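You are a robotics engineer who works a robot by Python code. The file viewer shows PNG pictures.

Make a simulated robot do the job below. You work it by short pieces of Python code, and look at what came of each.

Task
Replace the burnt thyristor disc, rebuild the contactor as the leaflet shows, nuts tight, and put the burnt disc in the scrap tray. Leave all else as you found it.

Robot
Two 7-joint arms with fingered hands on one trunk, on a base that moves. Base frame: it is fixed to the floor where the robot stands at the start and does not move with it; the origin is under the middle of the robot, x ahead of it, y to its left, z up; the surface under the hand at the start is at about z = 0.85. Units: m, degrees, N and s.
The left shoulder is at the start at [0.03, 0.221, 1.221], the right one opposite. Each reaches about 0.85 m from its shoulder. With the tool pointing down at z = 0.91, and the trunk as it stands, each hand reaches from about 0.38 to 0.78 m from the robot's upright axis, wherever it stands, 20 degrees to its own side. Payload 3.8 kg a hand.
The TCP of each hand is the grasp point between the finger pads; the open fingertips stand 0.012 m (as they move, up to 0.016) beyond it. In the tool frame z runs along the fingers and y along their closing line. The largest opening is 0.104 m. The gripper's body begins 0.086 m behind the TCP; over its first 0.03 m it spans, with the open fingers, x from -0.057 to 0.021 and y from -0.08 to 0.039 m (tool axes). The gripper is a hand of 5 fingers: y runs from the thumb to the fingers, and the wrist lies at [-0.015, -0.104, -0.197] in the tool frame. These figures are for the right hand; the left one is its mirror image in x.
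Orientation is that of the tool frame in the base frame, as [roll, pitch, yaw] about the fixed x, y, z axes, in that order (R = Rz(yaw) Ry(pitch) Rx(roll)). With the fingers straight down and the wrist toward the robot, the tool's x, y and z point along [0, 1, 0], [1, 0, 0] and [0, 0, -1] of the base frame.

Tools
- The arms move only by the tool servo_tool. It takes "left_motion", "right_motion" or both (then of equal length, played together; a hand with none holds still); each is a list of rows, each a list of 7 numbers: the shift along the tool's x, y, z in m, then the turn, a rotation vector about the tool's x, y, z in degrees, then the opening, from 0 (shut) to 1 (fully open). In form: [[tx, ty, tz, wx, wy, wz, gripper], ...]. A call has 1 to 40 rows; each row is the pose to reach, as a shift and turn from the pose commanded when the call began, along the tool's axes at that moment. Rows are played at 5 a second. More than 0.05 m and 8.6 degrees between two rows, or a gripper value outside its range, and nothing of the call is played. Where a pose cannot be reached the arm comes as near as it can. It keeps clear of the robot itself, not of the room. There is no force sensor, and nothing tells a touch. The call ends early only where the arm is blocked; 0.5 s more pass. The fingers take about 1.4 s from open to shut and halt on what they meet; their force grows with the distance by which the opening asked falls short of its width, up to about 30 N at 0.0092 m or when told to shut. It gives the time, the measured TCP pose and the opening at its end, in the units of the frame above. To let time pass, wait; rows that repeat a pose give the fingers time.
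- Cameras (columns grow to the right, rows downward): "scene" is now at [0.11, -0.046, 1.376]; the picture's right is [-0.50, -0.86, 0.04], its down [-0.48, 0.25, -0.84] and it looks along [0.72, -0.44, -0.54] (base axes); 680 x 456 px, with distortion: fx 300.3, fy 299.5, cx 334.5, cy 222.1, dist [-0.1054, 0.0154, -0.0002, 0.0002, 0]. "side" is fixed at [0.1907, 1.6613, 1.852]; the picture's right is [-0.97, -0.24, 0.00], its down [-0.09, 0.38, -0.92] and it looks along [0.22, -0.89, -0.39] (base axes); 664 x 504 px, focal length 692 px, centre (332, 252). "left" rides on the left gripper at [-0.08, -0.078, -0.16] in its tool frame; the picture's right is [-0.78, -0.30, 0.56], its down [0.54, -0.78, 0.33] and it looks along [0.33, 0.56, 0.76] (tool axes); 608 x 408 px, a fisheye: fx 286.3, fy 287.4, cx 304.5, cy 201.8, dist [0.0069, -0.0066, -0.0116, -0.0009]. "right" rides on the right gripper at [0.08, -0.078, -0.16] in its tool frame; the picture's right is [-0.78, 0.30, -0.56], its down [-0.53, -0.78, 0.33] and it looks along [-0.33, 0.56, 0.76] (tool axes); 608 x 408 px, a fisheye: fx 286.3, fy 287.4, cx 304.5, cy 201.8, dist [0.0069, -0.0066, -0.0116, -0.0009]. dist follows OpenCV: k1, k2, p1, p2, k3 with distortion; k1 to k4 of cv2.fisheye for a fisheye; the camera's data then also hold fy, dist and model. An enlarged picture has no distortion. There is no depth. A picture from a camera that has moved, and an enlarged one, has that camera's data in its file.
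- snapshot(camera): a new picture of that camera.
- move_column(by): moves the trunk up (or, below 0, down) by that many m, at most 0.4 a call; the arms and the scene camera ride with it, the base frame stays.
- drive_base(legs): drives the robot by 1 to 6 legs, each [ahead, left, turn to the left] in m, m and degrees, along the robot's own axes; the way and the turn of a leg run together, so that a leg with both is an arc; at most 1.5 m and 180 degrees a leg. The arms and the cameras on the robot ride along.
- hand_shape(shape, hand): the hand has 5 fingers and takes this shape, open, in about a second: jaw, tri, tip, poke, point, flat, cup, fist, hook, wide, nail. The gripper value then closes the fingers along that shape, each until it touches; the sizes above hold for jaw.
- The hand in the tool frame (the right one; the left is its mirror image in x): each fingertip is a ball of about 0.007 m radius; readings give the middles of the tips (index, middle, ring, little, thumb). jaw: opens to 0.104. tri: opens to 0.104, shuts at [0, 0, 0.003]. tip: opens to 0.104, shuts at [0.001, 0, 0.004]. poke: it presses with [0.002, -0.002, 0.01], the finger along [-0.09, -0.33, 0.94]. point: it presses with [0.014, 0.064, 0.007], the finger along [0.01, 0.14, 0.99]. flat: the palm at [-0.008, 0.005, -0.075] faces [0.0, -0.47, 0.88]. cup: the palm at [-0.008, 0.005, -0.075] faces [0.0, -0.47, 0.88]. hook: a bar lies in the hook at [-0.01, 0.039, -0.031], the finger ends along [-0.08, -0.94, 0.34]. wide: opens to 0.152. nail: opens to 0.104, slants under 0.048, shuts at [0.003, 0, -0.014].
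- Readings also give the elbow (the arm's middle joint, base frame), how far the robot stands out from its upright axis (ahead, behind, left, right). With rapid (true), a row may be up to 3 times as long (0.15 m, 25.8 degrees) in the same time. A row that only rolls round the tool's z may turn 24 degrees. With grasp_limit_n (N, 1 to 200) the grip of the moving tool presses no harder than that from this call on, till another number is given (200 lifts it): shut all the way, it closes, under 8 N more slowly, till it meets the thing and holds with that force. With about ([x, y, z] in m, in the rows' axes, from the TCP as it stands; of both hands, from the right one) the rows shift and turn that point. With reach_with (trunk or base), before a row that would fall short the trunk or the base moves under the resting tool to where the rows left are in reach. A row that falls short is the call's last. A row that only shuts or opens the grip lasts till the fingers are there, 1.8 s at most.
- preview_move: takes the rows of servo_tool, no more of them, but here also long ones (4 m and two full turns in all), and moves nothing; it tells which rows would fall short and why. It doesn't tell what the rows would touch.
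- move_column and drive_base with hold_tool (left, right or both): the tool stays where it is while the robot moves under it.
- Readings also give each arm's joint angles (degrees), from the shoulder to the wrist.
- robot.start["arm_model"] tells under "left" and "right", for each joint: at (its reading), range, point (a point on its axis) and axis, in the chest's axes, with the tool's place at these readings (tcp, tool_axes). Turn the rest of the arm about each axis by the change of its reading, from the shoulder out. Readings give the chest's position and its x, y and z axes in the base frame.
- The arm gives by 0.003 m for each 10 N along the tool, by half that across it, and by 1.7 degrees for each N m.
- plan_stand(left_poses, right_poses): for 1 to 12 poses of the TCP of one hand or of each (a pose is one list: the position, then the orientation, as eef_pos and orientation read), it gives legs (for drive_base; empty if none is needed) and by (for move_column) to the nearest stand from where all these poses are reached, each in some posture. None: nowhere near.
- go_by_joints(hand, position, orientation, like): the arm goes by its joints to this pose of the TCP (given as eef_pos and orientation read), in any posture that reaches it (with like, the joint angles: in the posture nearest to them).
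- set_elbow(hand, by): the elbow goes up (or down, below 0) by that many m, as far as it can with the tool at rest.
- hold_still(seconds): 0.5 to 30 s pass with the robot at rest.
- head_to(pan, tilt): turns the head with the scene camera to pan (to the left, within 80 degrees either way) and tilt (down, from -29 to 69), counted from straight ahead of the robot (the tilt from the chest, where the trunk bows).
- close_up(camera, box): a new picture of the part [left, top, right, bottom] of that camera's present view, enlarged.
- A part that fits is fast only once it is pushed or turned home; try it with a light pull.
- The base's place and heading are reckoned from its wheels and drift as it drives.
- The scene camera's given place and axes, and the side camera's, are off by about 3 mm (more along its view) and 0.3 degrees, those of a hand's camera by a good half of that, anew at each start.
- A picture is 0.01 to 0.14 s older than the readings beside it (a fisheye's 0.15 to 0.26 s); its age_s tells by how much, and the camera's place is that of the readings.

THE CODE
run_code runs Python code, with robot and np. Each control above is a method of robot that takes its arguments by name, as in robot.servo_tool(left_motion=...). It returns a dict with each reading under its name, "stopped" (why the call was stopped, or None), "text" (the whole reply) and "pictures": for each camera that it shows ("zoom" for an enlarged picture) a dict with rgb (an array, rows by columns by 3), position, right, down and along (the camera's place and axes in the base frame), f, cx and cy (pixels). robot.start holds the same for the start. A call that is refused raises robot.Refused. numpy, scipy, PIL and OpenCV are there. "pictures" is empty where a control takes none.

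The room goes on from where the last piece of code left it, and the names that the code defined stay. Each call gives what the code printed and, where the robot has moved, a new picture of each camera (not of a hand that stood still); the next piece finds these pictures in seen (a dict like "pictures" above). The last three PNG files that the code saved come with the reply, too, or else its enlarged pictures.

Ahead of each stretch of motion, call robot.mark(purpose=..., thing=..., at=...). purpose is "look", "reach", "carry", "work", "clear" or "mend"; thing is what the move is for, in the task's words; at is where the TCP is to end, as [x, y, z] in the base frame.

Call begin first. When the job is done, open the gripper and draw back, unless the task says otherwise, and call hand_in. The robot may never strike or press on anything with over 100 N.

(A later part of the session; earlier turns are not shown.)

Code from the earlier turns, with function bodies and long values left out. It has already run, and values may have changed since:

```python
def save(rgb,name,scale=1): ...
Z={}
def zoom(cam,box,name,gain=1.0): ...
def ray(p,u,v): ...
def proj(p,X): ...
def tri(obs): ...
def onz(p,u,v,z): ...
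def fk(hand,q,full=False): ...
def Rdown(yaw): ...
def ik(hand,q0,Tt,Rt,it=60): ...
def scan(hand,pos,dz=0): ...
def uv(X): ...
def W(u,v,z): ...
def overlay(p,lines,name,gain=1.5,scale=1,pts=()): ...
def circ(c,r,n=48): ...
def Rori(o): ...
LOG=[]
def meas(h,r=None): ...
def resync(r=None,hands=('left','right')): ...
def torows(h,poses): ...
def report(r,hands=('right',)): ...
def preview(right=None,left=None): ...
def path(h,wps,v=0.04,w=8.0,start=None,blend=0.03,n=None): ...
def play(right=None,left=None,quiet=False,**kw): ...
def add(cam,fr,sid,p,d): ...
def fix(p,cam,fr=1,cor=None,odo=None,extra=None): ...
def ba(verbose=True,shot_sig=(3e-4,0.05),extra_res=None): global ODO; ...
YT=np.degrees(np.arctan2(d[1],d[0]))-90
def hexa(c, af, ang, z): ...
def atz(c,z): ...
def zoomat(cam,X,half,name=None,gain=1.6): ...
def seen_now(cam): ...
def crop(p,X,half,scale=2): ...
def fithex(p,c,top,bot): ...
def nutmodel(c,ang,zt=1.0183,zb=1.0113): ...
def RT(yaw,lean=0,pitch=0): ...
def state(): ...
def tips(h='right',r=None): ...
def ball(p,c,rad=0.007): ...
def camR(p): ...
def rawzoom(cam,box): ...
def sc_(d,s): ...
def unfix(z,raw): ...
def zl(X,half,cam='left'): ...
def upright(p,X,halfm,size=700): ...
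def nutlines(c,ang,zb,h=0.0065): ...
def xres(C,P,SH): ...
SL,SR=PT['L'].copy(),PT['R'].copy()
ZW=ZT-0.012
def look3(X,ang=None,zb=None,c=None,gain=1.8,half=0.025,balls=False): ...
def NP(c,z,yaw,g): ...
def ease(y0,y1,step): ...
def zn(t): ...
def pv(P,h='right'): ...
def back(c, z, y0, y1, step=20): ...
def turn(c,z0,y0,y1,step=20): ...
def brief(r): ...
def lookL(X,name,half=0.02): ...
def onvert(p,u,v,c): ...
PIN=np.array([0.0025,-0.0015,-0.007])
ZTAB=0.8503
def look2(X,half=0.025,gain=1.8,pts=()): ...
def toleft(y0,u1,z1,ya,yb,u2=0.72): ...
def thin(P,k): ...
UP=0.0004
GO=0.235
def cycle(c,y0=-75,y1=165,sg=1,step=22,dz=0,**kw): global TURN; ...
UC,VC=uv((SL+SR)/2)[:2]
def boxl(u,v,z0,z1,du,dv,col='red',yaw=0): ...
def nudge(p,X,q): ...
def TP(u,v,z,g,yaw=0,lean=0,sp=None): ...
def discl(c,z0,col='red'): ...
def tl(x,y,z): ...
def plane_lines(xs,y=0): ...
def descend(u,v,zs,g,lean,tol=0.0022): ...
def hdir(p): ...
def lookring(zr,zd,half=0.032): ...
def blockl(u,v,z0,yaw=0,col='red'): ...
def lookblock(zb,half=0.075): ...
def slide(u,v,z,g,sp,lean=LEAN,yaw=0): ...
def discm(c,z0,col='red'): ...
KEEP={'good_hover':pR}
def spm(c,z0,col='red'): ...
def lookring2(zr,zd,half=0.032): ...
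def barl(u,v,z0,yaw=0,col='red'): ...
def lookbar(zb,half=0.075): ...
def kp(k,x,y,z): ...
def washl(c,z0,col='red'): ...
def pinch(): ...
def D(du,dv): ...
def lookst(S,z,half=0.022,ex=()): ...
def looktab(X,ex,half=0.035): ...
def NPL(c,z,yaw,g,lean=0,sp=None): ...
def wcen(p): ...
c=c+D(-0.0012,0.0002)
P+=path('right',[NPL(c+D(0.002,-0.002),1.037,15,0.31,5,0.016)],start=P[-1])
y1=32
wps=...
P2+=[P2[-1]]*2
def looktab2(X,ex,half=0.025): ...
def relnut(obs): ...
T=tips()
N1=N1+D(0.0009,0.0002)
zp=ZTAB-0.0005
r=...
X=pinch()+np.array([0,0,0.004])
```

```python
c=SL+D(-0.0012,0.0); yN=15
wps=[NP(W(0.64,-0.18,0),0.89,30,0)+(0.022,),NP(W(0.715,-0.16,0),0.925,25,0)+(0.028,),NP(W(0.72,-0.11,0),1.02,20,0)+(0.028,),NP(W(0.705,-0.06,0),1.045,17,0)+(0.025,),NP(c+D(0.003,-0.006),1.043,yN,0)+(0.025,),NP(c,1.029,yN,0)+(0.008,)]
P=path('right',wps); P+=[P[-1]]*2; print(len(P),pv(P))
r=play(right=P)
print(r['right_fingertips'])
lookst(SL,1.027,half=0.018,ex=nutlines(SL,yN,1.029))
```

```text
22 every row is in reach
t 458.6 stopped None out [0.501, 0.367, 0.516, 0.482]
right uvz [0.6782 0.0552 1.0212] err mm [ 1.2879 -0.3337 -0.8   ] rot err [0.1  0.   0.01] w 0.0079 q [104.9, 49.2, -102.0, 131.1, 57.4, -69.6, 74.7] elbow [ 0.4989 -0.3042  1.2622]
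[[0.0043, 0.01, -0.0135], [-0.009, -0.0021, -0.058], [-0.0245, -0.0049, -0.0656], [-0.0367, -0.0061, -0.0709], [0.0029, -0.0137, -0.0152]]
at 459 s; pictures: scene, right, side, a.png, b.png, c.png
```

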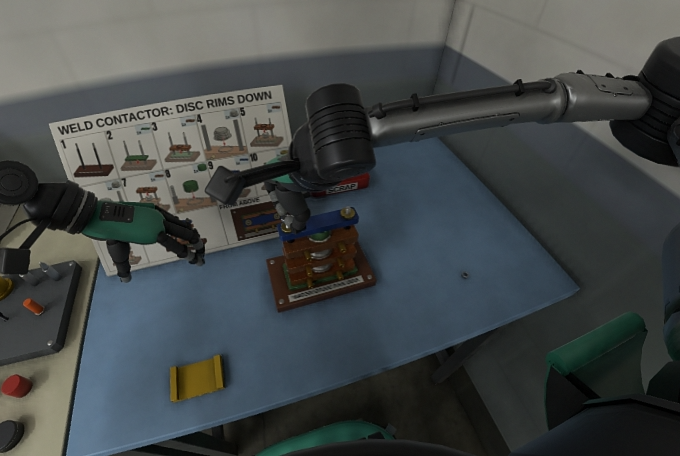

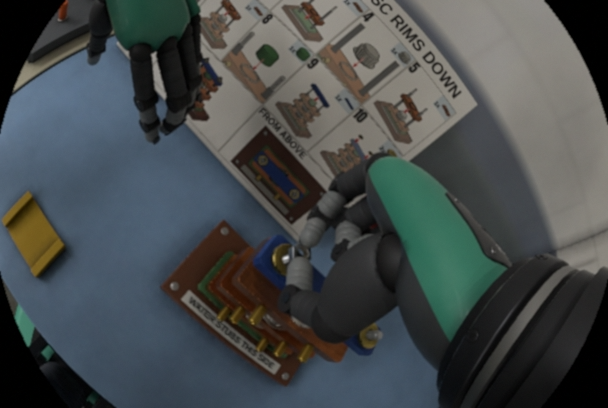

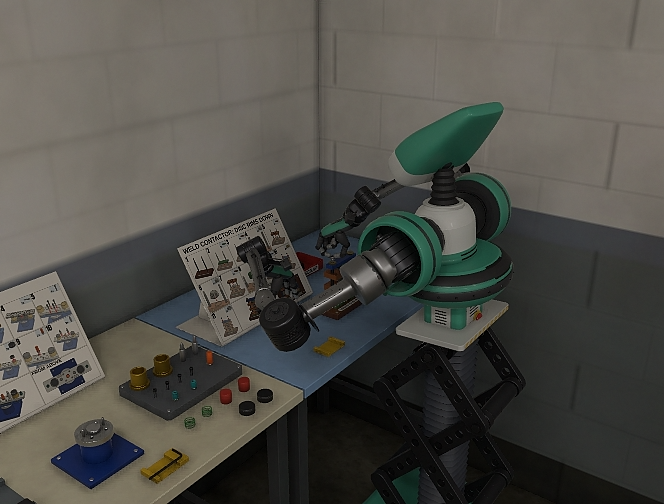

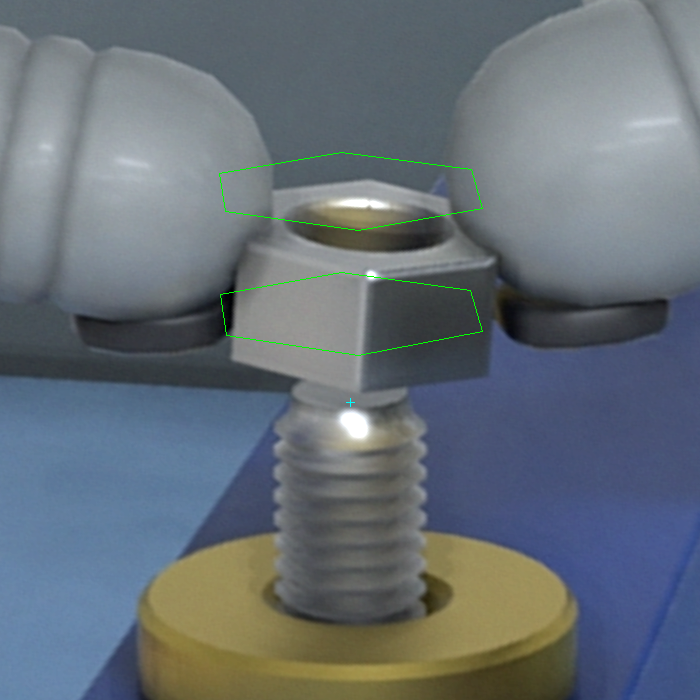

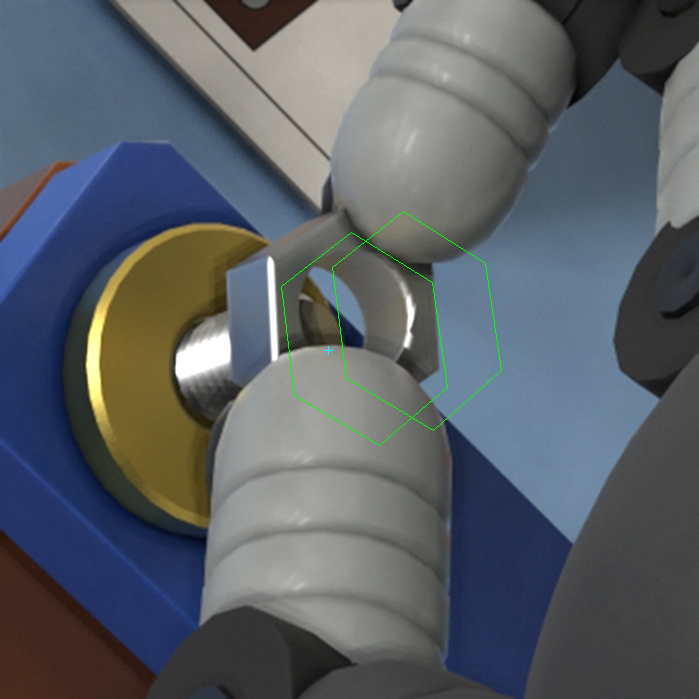

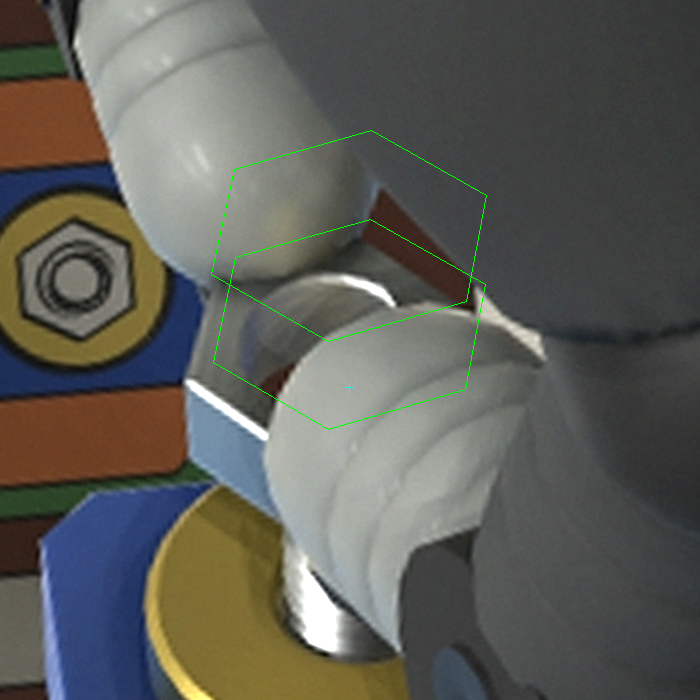

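```python
def NPT(c,z,yaw,g,lean=0,pitch=0,sp=None):
    R=RT(yaw,lean,pitch); p=(atz(c,z)-R@PIN,R,g); return p if sp is None else p+(sp,)
c=c+D(0.0010,-0.0016); tl=(2,2)
r=play(right=[NPT(c,1.0285,yN,0,1,1),NPT(c,1.0272,yN,0,*tl),NPT(c,1.0272,yN,0,*tl),NPT(c,1.0272,yN,0,*tl)])
lookst(SL,1.025,half=0.018,ex=nutlines(SL,yN,1.025))
```

```text
t 459.5 stopped None out [0.501, 0.367, 0.516, 0.487]
right uvz [0.6804 0.0541 1.0194] err mm [ 2.7689  0.0647 -0.669 ] rot err [-0.   -0.1   0.05] w 0.0079 q [104.5, 50.0, -101.5, 129.7, 60.4, -68.0, 72.7] elbow [ 0.4964 -0.3074  1.2597]
at 460 s; pictures: scene, side, a.png, b.png, c.png
```

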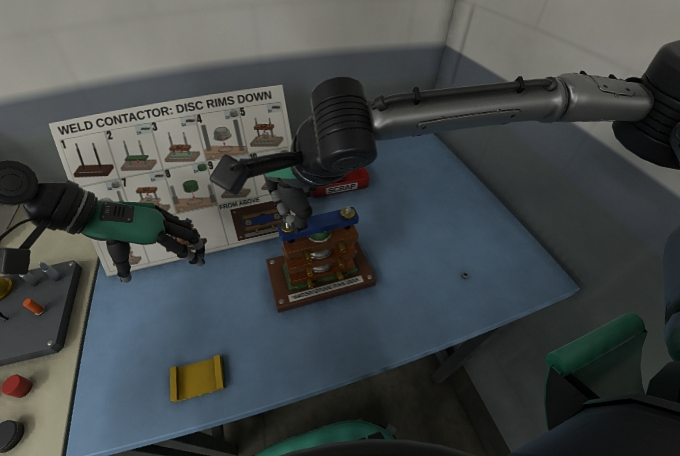

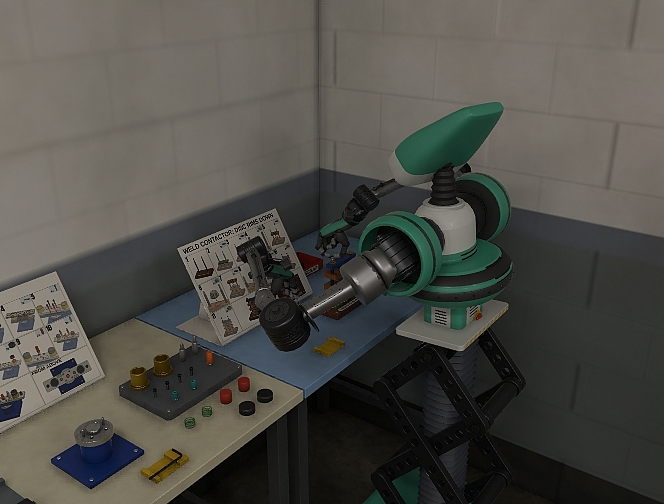

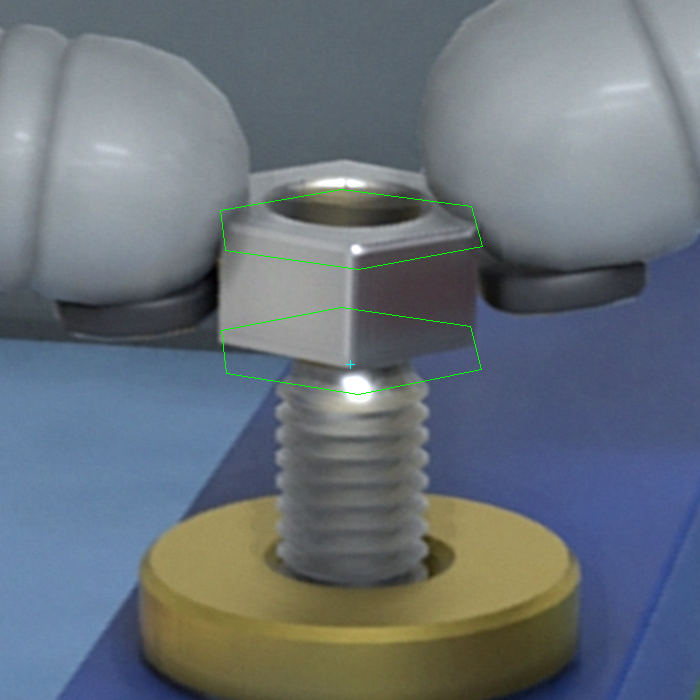

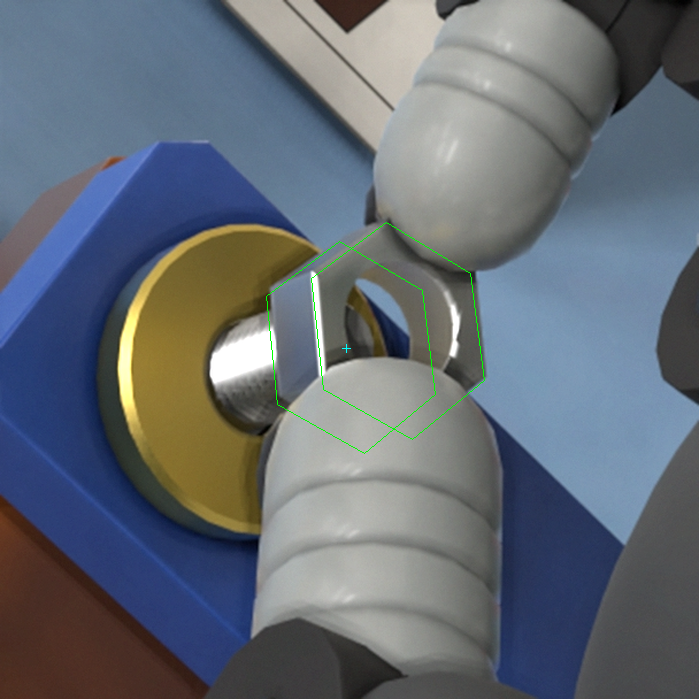

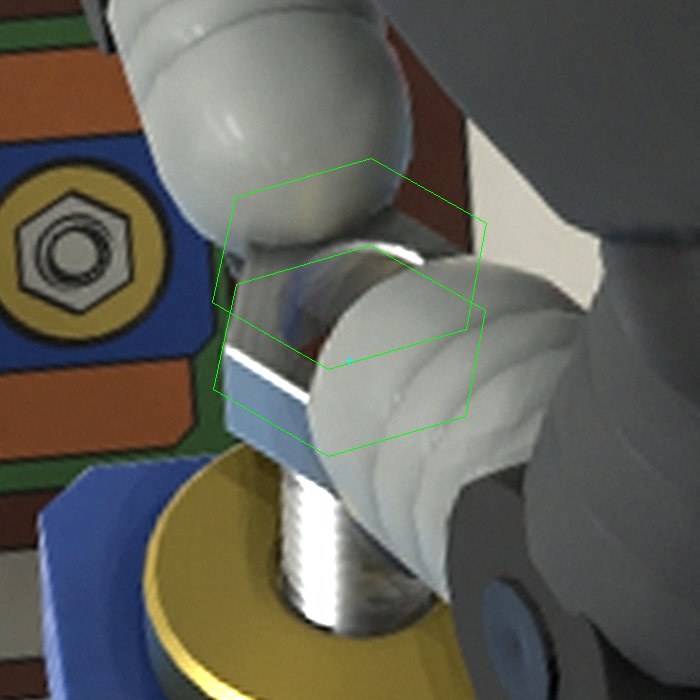

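```python
c=c+D(-0.0002,0.0002)
P=path('right',[NPT(c,1.0195,yN,0,*tl,sp=0.002)]); P+=[P[-1]]
r=play(right=P); print(r['right_fingertips'])
lookst(SL,1.021,half=0.018,ex=nutlines(SL,yN,1.0185))
```

```text
t 460.8 stopped None out [0.501, 0.367, 0.516, 0.487]
right uvz [0.6785 0.0531 1.0143] err mm [ 1.1156 -1.1428  1.931 ] rot err [-0.   -0.2   0.05] w 0.0079 q [103.7, 50.1, -101.9, 129.8, 59.1, -67.6, 73.1] elbow [ 0.5007 -0.305   1.2575]
[[0.0043, 0.01, -0.0135], [-0.009, -0.0021, -0.058], [-0.0245, -0.0049, -0.0656], [-0.0367, -0.0061, -0.0709], [0.0029, -0.0137, -0.0152]]
at 461 s; pictures: scene, right, side, a.png, b.png, c.png
```

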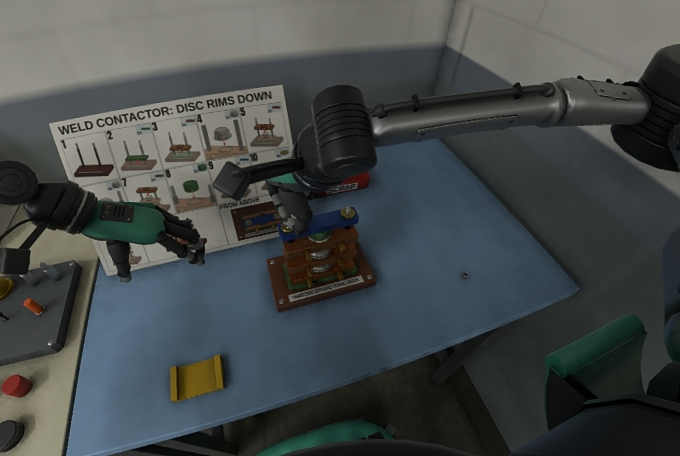

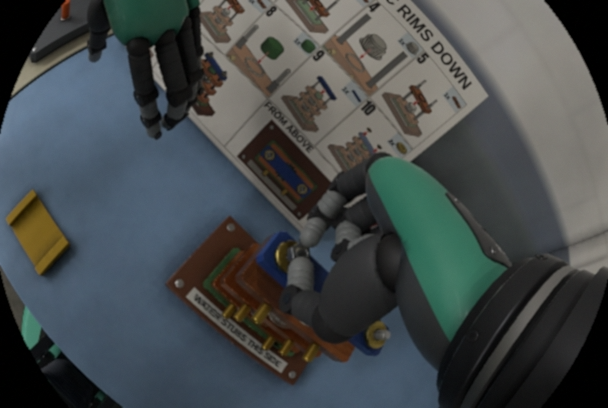

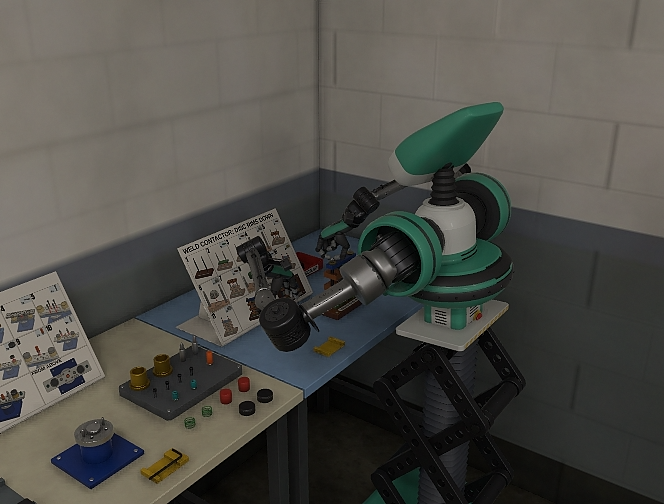

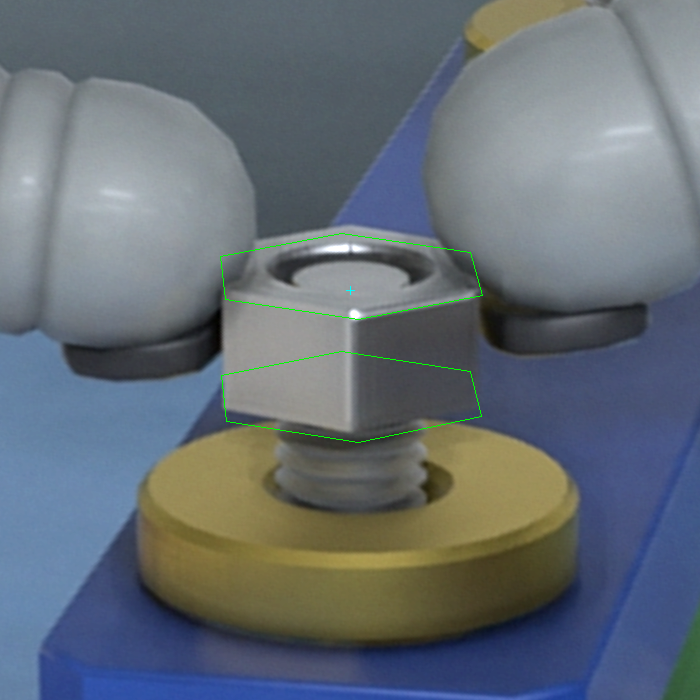

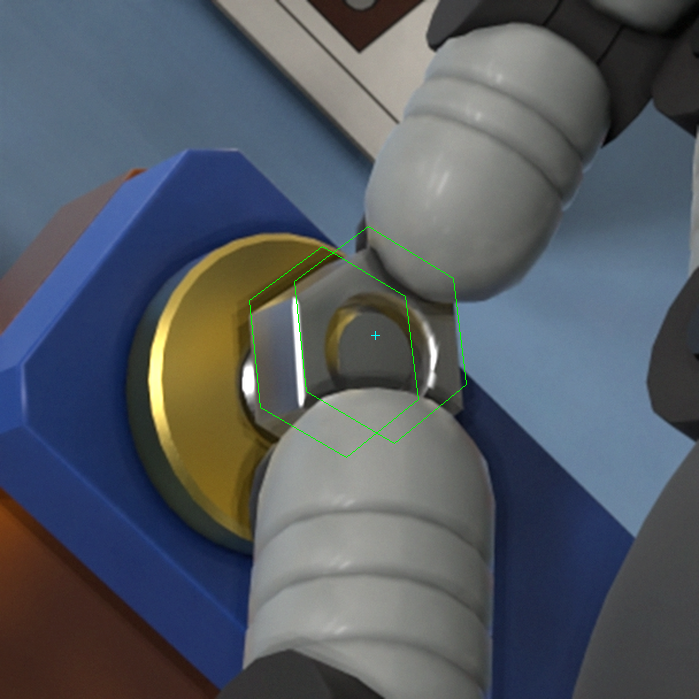

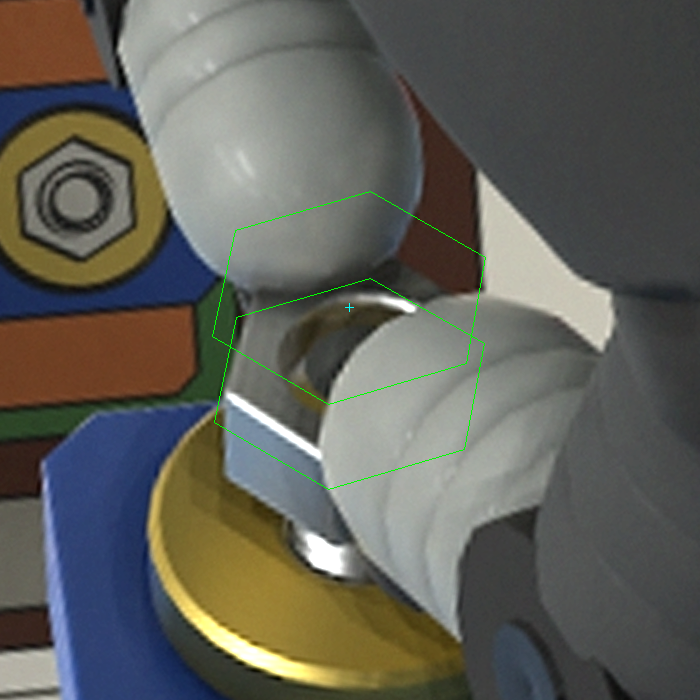

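```python
for k,v_ in list(globals().items()):
    if isinstance(v_,np.ndarray) and v_.shape==(3,) and v_.dtype.kind=='f' and np.linalg.norm(uv(v_)[:2]-np.array([UC,VC]))<0.07 and np.linalg.norm(uv(v_)[:2]-np.array([UC,VC]))>0.03: print(k,uv(v_))
for i,r_ in enumerate(LOG[:41]):
    p,R=meas('right',r_); X=uv(p+R@PIN)
    yv=R[:,1]; yaw=np.degrees(np.arctan2(yv[1],yv[0]))-YT
    if abs(X[2]-1.015)<0.012: print(i,r_['time_s'],X.round(4),round(yaw),r_['right_gripper_width'],r_['right_fingertips'][0],r_['right_fingertips'][4],r_['right_joint angles'])
```

```text
c [0.6756 0.0561 1.0242]
SL [0.676  0.0575 1.0242]
SR [ 0.6758 -0.0385  1.0242]
tgt [ 0.674  -0.0401  1.021 ]
7 20.3 [ 0.6747 -0.0378  1.012 ] -30 0.0194 [0.0026, 0.0175, -0.0139] [0.0019, -0.0168, -0.0151] [-47.9, 137.7, 48.7, 132.9, 66.7, -77.9, 119.8]
8 22.0 [ 0.6754 -0.0381  1.0123] -30 0.0085 [0.0036, 0.0107, -0.0136] [0.0025, -0.0125, -0.0151] [-47.8, 137.6, 48.7, 132.9, 66.7, -77.9, 119.7]
9 23.8 [ 0.6745 -0.0385  1.0135] 0 0.007 [0.0031, 0.0103, -0.0128] [0.0036, -0.013, -0.0153] [-42.8, 124.6, 42.3, 136.9, 58.3, -59.6, 88.8]
10 26.3 [ 0.677  -0.0398  1.0134] 150 0.0071 [0.0045, 0.0098, -0.0139] [0.0018, -0.0127, -0.0158] [-66.0, 140.0, 59.3, 89.0, 141.5, -86.8, -114.2]
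11 32.7 [ 0.6754 -0.0364  1.013 ] -75 0.0092 [0.0036, 0.0108, -0.0131] [0.0032, -0.0139, -0.0162] [-63.8, 146.4, 64.5, 116.8, 84.6, -103.6, 152.7]
12 35.8 [ 0.6771 -0.0383  1.0146] 165 0.0083 [0.0036, 0.0108, -0.0131] [0.0032, -0.0139, -0.0162] [-66.4, 144.4, 60.2, 86.5, 138.8, -93.9, -124.4]
13 44.5 [ 0.6764 -0.0389  1.0151] 165 0.0076 [0.0036, 0.0108, -0.0131] [0.0032, -0.0139, -0.0162] [-66.5, 144.5, 60.3, 86.5, 138.9, -94.1, -124.6]
14 52.9 [ 0.6767 -0.0375  1.0163] 165 0.0077 [0.0043, 0.0097, -0.0134] [0.0031, -0.0128, -0.0154] [-67.4, 144.5, 60.8, 86.2, 138.3, -94.0, -124.6]
15 61.7 [ 0.6772 -0.0378  1.0165] 165 0.0087 [0.0043, 0.0105, -0.0143] [0.0025, -0.0126, -0.0165] [-66.1, 144.4, 60.3, 86.6, 139.0, -94.3, -124.8]
16 70.5 [ 0.6774 -0.0384  1.018 ] 165 0.0081 [0.005, 0.0116, -0.0131] [0.0026, -0.0114, -0.0165] [-66.2, 144.4, 60.1, 86.6, 139.0, -93.8, -124.7]
17 78.7 [ 0.6771 -0.0395  1.0183] 165 0.0084 [0.0034, 0.0107, -0.0122] [0.0026, -0.0135, -0.0152] [-66.8, 144.4, 60.7, 86.5, 138.4, -94.2, -124.3]
18 87.3 [ 0.6783 -0.0384  1.0185] 165 0.0089 [0.004, 0.0113, -0.0135] [0.0026, -0.0135, -0.0152] [-66.6, 144.2, 60.7, 86.7, 138.4, -94.0, -124.5]
19 95.7 [ 0.6774 -0.0394  1.0201] 165 0.0079 [0.0034, 0.0113, -0.0141] [0.0026, -0.0135, -0.0152] [-66.2, 144.2, 60.4, 86.7, 139.0, -94.1, -124.6]
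20 104.3 [ 0.6776 -0.0383  1.0221] 165 0.0074 [0.0038, 0.0104, -0.0128] [0.0028, -0.0138, -0.0151] [-66.4, 144.4, 60.9, 86.4, 138.9, -94.7, -124.5]
21 108.9 [ 0.6758 -0.0379  1.0177] -75 0.0266 [0.0023, 0.0195, -0.014] [0.0025, -0.0219, -0.0158] [-62.7, 146.6, 64.4, 116.9, 85.5, -103.8, 152.6]
22 113.2 [ 0.6777 -0.0388  1.0205] 165 0.0065 [0.0041, 0.0097, -0.0129] [0.0043, -0.0129, -0.0158] [-66.9, 144.1, 61.1, 86.5, 138.9, -94.3, -124.5]
23 114.0 [ 0.6771 -0.0395  1.0231] 165 0.0061 [0.0041, 0.0097, -0.0129] [0.0043, -0.0129, -0.0158] [-66.6, 144.2, 61.2, 86.3, 139.0, -94.8, -124.2]
26 125.9 [0.6782 0.0586 1.0128] -90 0.0195 [0.0032, 0.0165, -0.014] [0.0026, -0.0182, -0.0147] [112.5, 13.2, -111.3, 98.4, 99.0, -107.6, 169.0]
27 131.4 [0.6766 0.057  1.0137] -150 0.0063 [0.0036, 0.0099, -0.0131] [0.0042, -0.0122, -0.0156] [102.7, 14.8, -105.1, 78.8, 120.7, -110.6, -146.8]
28 140.7 [0.6768 0.057  1.015 ] -150 0.0073 [0.0043, 0.0092, -0.0133] [0.003, -0.0134, -0.0159] [104.1, 14.5, -106.8, 78.7, 122.5, -109.5, -147.3]
29 150.1 [0.6768 0.0579 1.0162] -150 0.008 [0.0048, 0.0101, -0.013] [0.0036, -0.0132, -0.0149] [104.0, 14.5, -106.3, 78.5, 122.7, -109.9, -147.2]
30 159.7 [0.6765 0.0578 1.0191] -150 0.0069 [0.0032, 0.0101, -0.013] [0.0036, -0.0132, -0.0149] [103.5, 14.7, -105.8, 78.8, 121.7, -110.2, -147.1]
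31 169.2 [0.6764 0.0576 1.0167] -150 0.0075 [0.0032, 0.0101, -0.013] [0.0027, -0.0134, -0.0151] [104.6, 14.6, -106.2, 79.1, 122.3, -110.1, -146.8]
32 178.4 [0.6763 0.0569 1.0187] -150 0.0077 [0.0034, 0.0099, -0.0136] [0.0027, -0.0131, -0.0149] [105.6, 14.3, -107.4, 78.9, 123.6, -109.9, -147.5]
33 179.8 [0.6767 0.0564 1.0205] -125 0.0076 [0.0034, 0.0099, -0.0136] [0.0027, -0.0131, -0.0149] [107.4, 12.6, -107.7, 85.0, 113.4, -112.8, -165.7]
36 192.9 [0.6767 0.0151 1.0123] 0 0.0453 [0.0057, 0.0299, 0.0035] [-0.0008, -0.0291, 0.0035] [109.2, 52.2, -108.1, 134.1, 54.8, -75.4, 88.2]
37 194.6 [0.6749 0.0162 1.0134] 0 0.0238 [0.0067, 0.0199, 0.0044] [0.0003, -0.0184, 0.0019] [109.3, 52.4, -108.0, 134.5, 54.8, -75.6, 88.2]
38 195.5 [0.6739 0.0156 1.022 ] 0 0.0239 [0.0067, 0.0199, 0.0044] [0.0, -0.0199, 0.0033] [110.0, 52.7, -107.0, 134.8, 56.2, -76.4, 87.9]
40 200.4 [0.6759 0.0347 1.011 ] 30 0.032 [0.0017, 0.0227, -0.0137] [0.0024, -0.0239, -0.015] [106.5, 57.4, -107.2, 131.1, 61.2, -55.5, 54.0]
at 461 s; pictures: none, as the robot has not moved
```

```python
PIN=np.array([0.0033,-0.0015,-0.007])
CL=SL+D(-0.0008,-0.0002); TURN=1814
robot.mark(purpose='work',thing='left nut',at=[float(x) for x in NP(CL,ZW+UP,-90,0)[0]])
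ys=ease(15,-90,20); z0=1.0192
P=[NPT(CL,z0+0.00125*(y-15)/360,y,0,2*(y+90)/105,2*(y+90)/105) for y in ys]
TURN-=105
P+=back(CL,zn(TURN)+UP,-90,210,22)
print(len(P),pv(P))
r=play(right=P,grasp_limit_n=10,quiet=True); brief(r)
lookst(SL,1.021,half=0.018,ex=nutlines(SL,30,zn(TURN)))
```

```text
24 every row is in reach
t 468.4 turn 1709 w 0.0078 tips [  4.   11.  -12.8] [  2.9 -13.3 -15.9] err [2.  0.7 0.6] q [103.1, 14.1, -106.5, 78.4, 121.5, -110.0, -147.2]
at 468 s; pictures: scene, right, side, a.png, b.png, c.png
```

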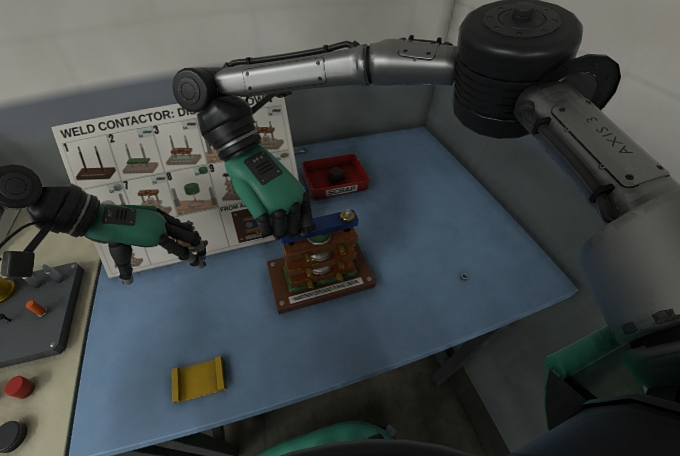

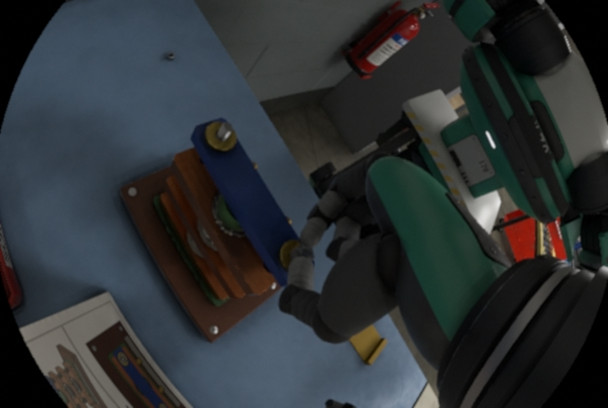

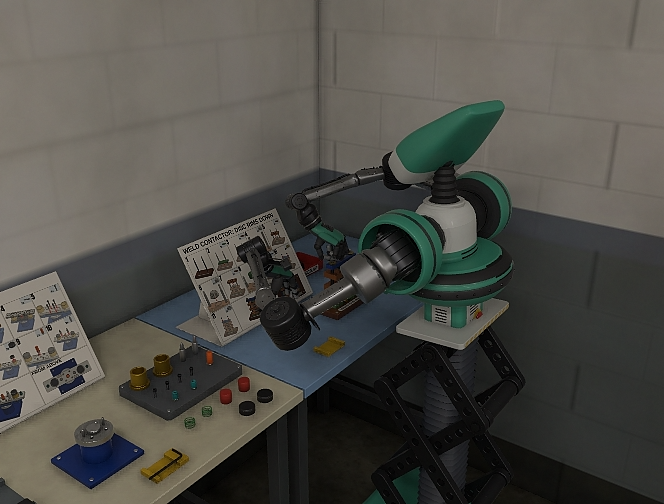

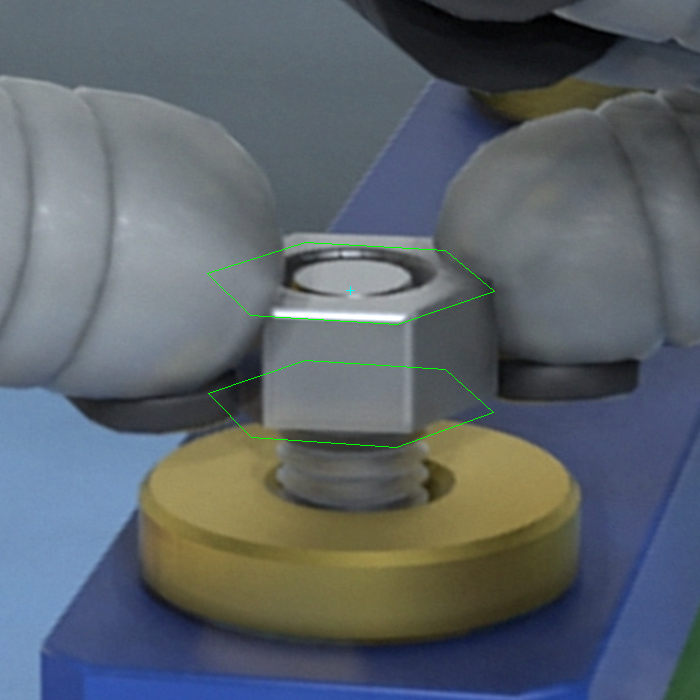

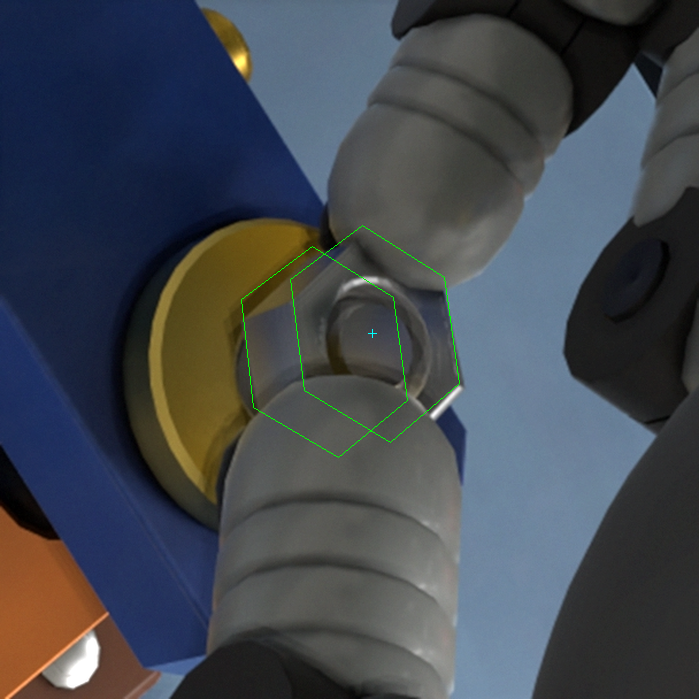

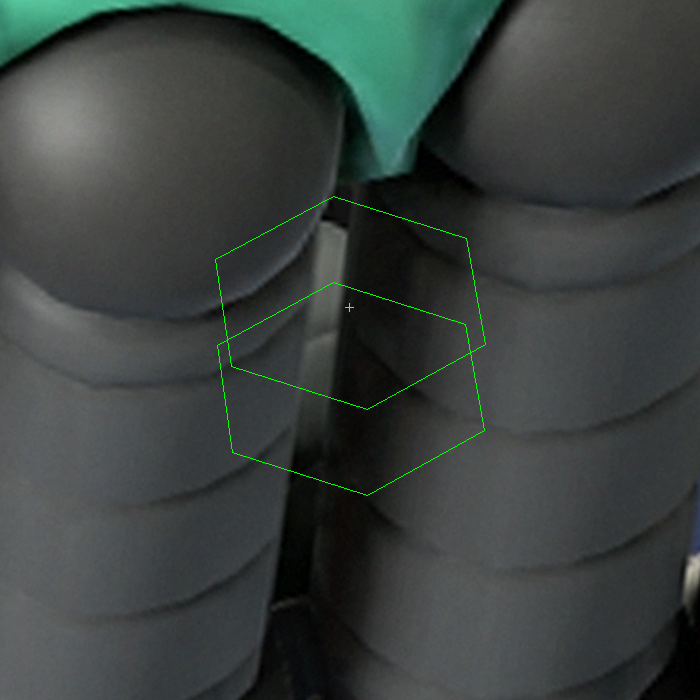

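```python
def stroke(c,y0=210,y1=-90,nxt=210,step=22,**kw):
    global TURN
    P=turn(c,zn(TURN)+UP,y0,y1,step); TURN-=(y0-y1)
    if nxt is not None: P+=back(c,zn(TURN)+UP,y1,nxt,step)
    r=play(right=P,quiet=True,**kw); brief(r)
    if not 0.005<r['right_gripper_width']<0.013: raise RuntimeError('grip')
    return r
r=stroke(CL)
def lookn(S,ang,name='a',half=0.018,zc=1.019):
    X=atz(S,zc); zz=upright(zl(X,half*1500),X,half,700); Z[name]=zz; overlay(zz,nutlines(S,ang,zn(TURN)),name+'.png',1.8,pts=[SR,SL])
lookn(SL,30,zc=1.021)
```

```text
t 478.1 turn 1409 w 0.0086 tips [  3.4  11.6 -13.1] [  2.8 -13.4 -15.2] err [ 2.4 -1.2 -1.6] q [104.3, 14.1, -107.4, 78.5, 122.8, -109.5, -147.4]
at 478 s; pictures: scene, side, a.png
```

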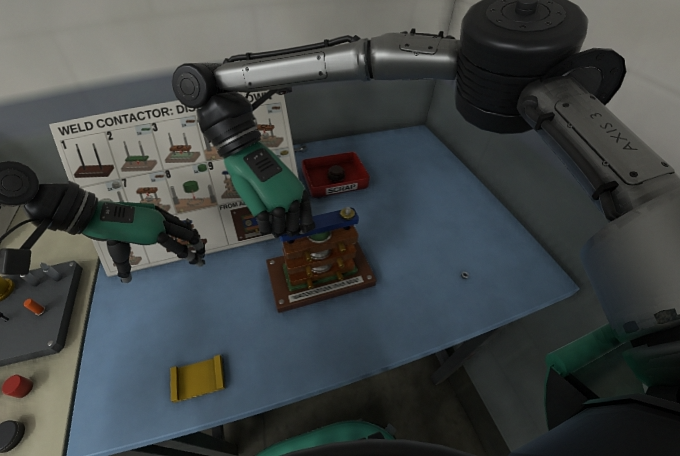

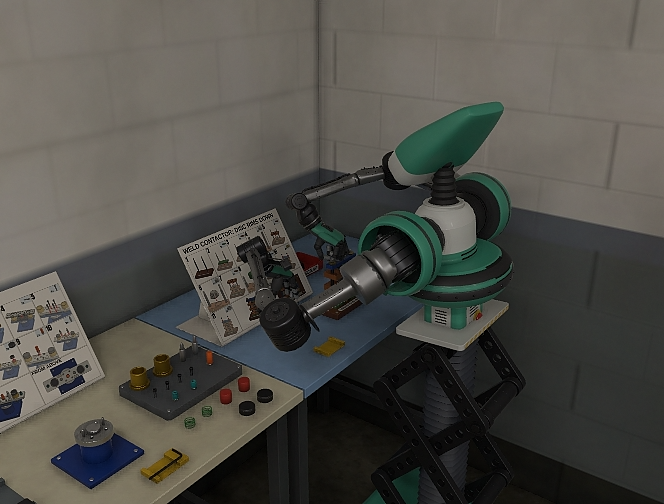

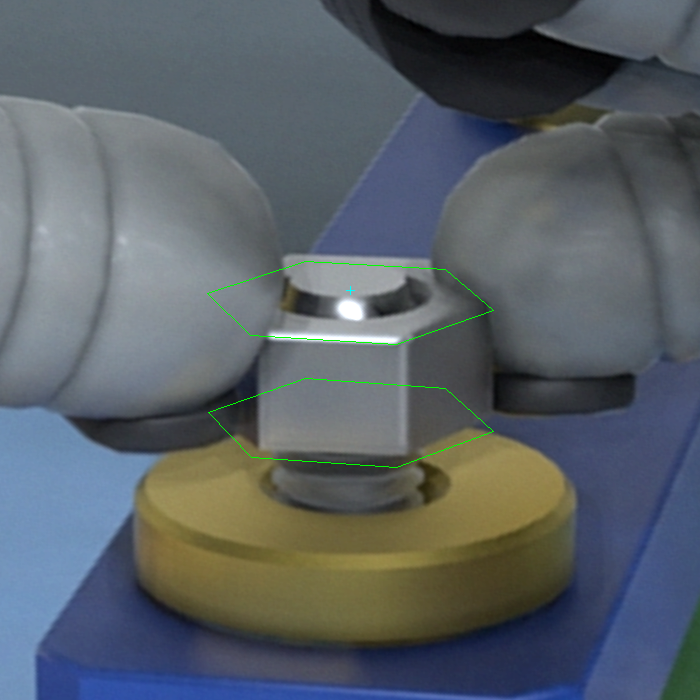

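```python
for i in range(3): r=stroke(CL)
lookn(SL,30,zc=1.019)
```

```text
t 487.7 turn 1109 w 0.0079 tips [  3.9   9.3 -12.8] [  2.7 -15.  -15. ] err [ 2.  -0.6  0.2] q [103.0, 14.6, -105.8, 78.8, 121.3, -110.2, -146.6]
t 497.2 turn 809 w 0.0072 tips [  3.6  10.4 -13.2] [  3.1 -13.  -15.2] err [ 0.4 -0.7 -0.5] q [103.2, 14.2, -106.2, 78.5, 121.7, -110.1, -146.8]
t 506.8 turn 509 w 0.0093 tips [  4.3  10.2 -13.9] [  2.3 -14.4 -16.9] err [1.  0.7 0.1] q [102.8, 14.1, -106.6, 78.5, 121.4, -109.7, -147.1]
at 507 s; pictures: scene, right, side, a.png
```

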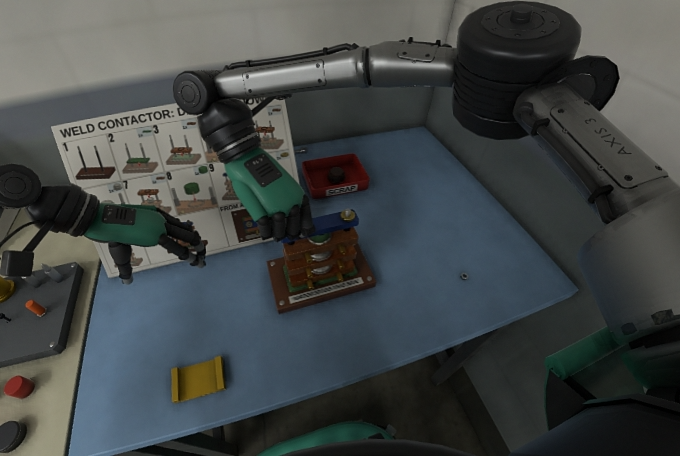

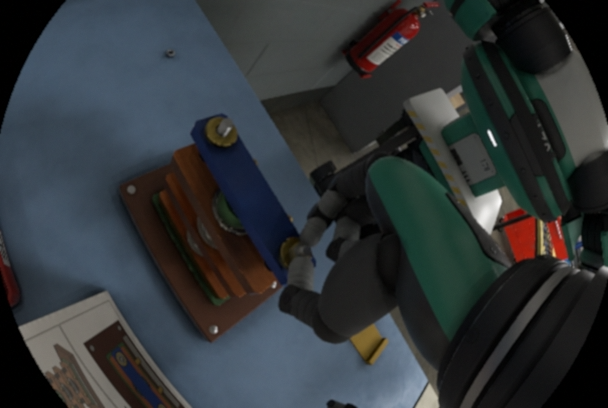

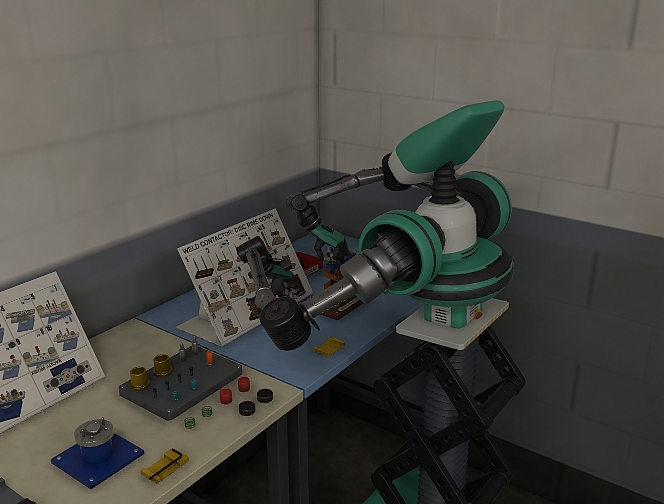

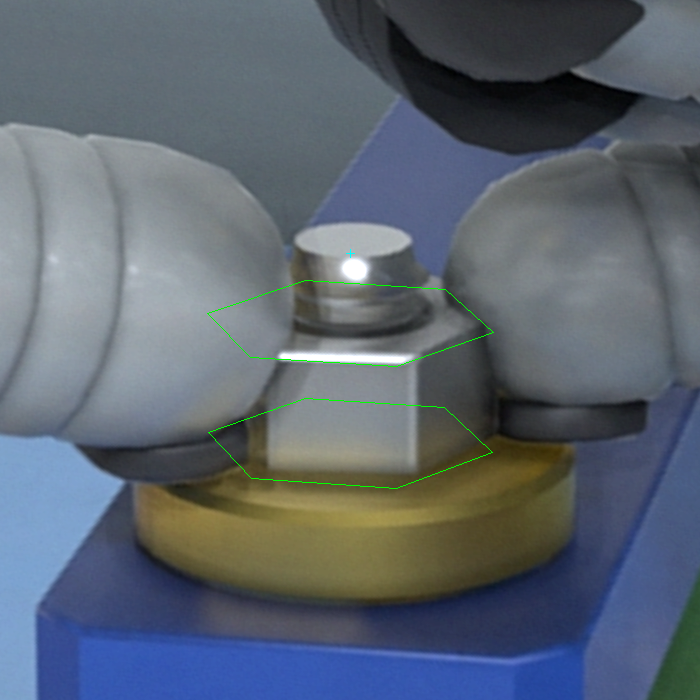

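```python
zA=zn(TURN)+UP
P=[NP(CL,zA-0.0006*(210-y)/300,y,0) for y in ease(210,-90,22)]; TURN-=300
r=play(right=P,quiet=True); brief(r)
robot.mark(purpose='clear',thing='left nut',at=[float(x) for x in NP(CL,1.04,-60,0)[0]])
N2=W(0.5838,-0.2655,0); y2=28
P=[NP(CL,zA-0.0003,-90,GO),NP(CL,zA+0.003,-90,GO)]
P+=path('right',[NP(CL,1.036,-80,GO)+(0.012,)],start=P[-1])
wps=[NP(W(0.70,-0.02,0),1.052,-45,0.22),NP(W(0.72,-0.12,0),1.02,0,0.2),NP(W(0.70,-0.20,0),0.93,20,0.2),NP(N2+D(0.02,0.006),0.895,y2,0.2),NP(N2,ZTAB+0.028,y2,0.2)+(0.025,),NP(N2,ZTAB+0.011,y2,0.2)+(0.012,)]
P2=path('right',wps,start=P[-1]); P2+=[P2[-1]]*2; print(len(P+P2),pv(P+P2))
r=play(right=P,quiet=True)
lookn(SL,30,zc=1.017)
```

```text
t 510.6 turn 209 w 0.0055 tips [  4.4   8.5 -12.3] [  2.1 -14.6 -14.6] err [ 1.1 -1.7 -0.9] q [115.5, 11.5, -116.1, 98.8, 101.4, -103.3, 168.7]
27 every row is in reach
at 513 s; pictures: scene, right, side, a.png
```

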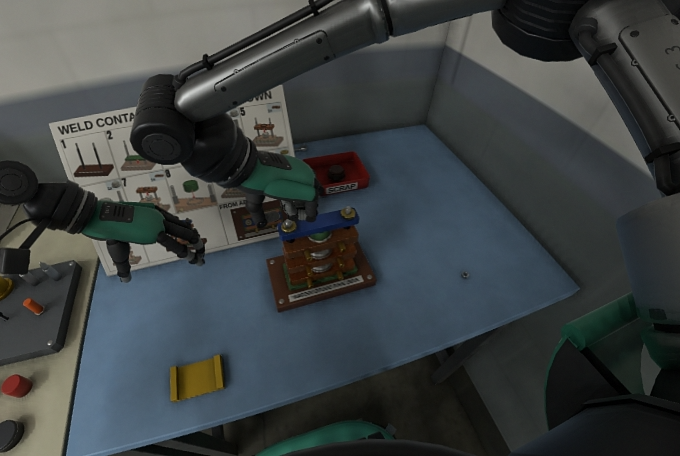

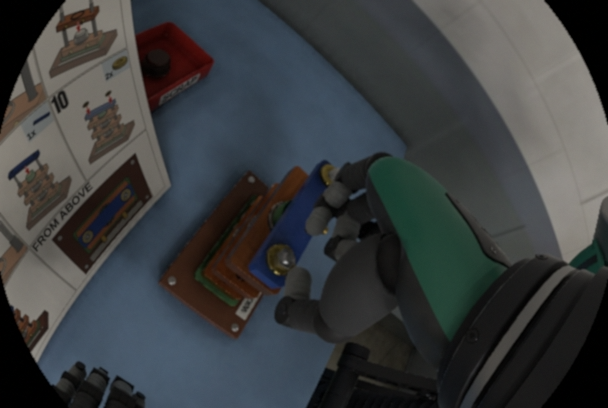

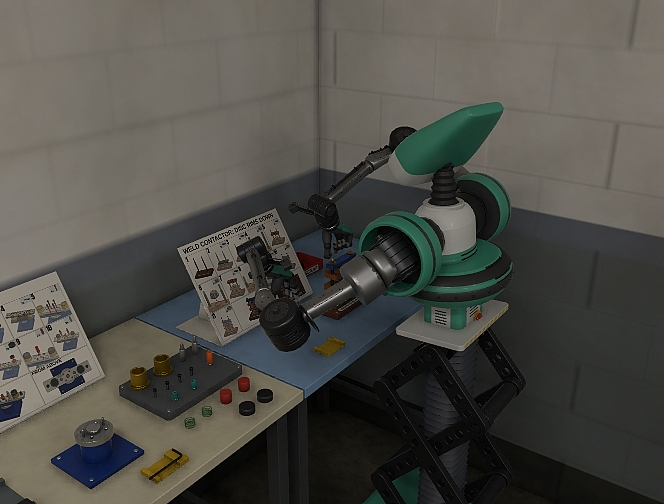

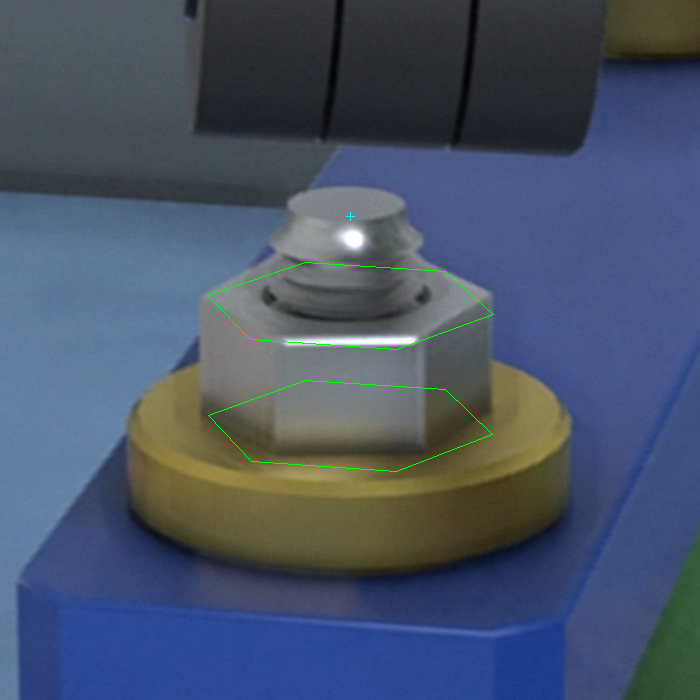

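```python
TURNL=222
robot.mark(purpose='reach',thing='nut',at=[float(x) for x in NP(N2,ZTAB,y2,0)[0]])
r=play(right=P2)
print(r['right_fingertips'],uv(pinch()))
looktab2(atz(N2,ZTAB+0.006),nutlines(pinch(),y2,ZTAB))
```

```text
t 517.4 stopped None out [0.501, 0.367, 0.515, 0.569]
right uvz [ 0.5883 -0.2696  0.854 ] err mm [ 1.6666 -1.8637 -0.3   ] rot err [-0.1  -0.1   0.11] w 0.0211 q [98.4, 109.8, -126.1, 120.6, 86.7, -28.5, -23.7] elbow [ 0.2143 -0.3801  1.202 ]
[[0.0021, 0.0187, -0.0129], [-0.0093, -0.0043, -0.0481], [-0.0249, -0.0083, -0.0562], [-0.0364, -0.0082, -0.0625], [0.0017, -0.0182, -0.0156]] [ 0.5855 -0.2674  0.861 ]
at 517 s; pictures: scene, right, side, b.png, c.png, a.png
```

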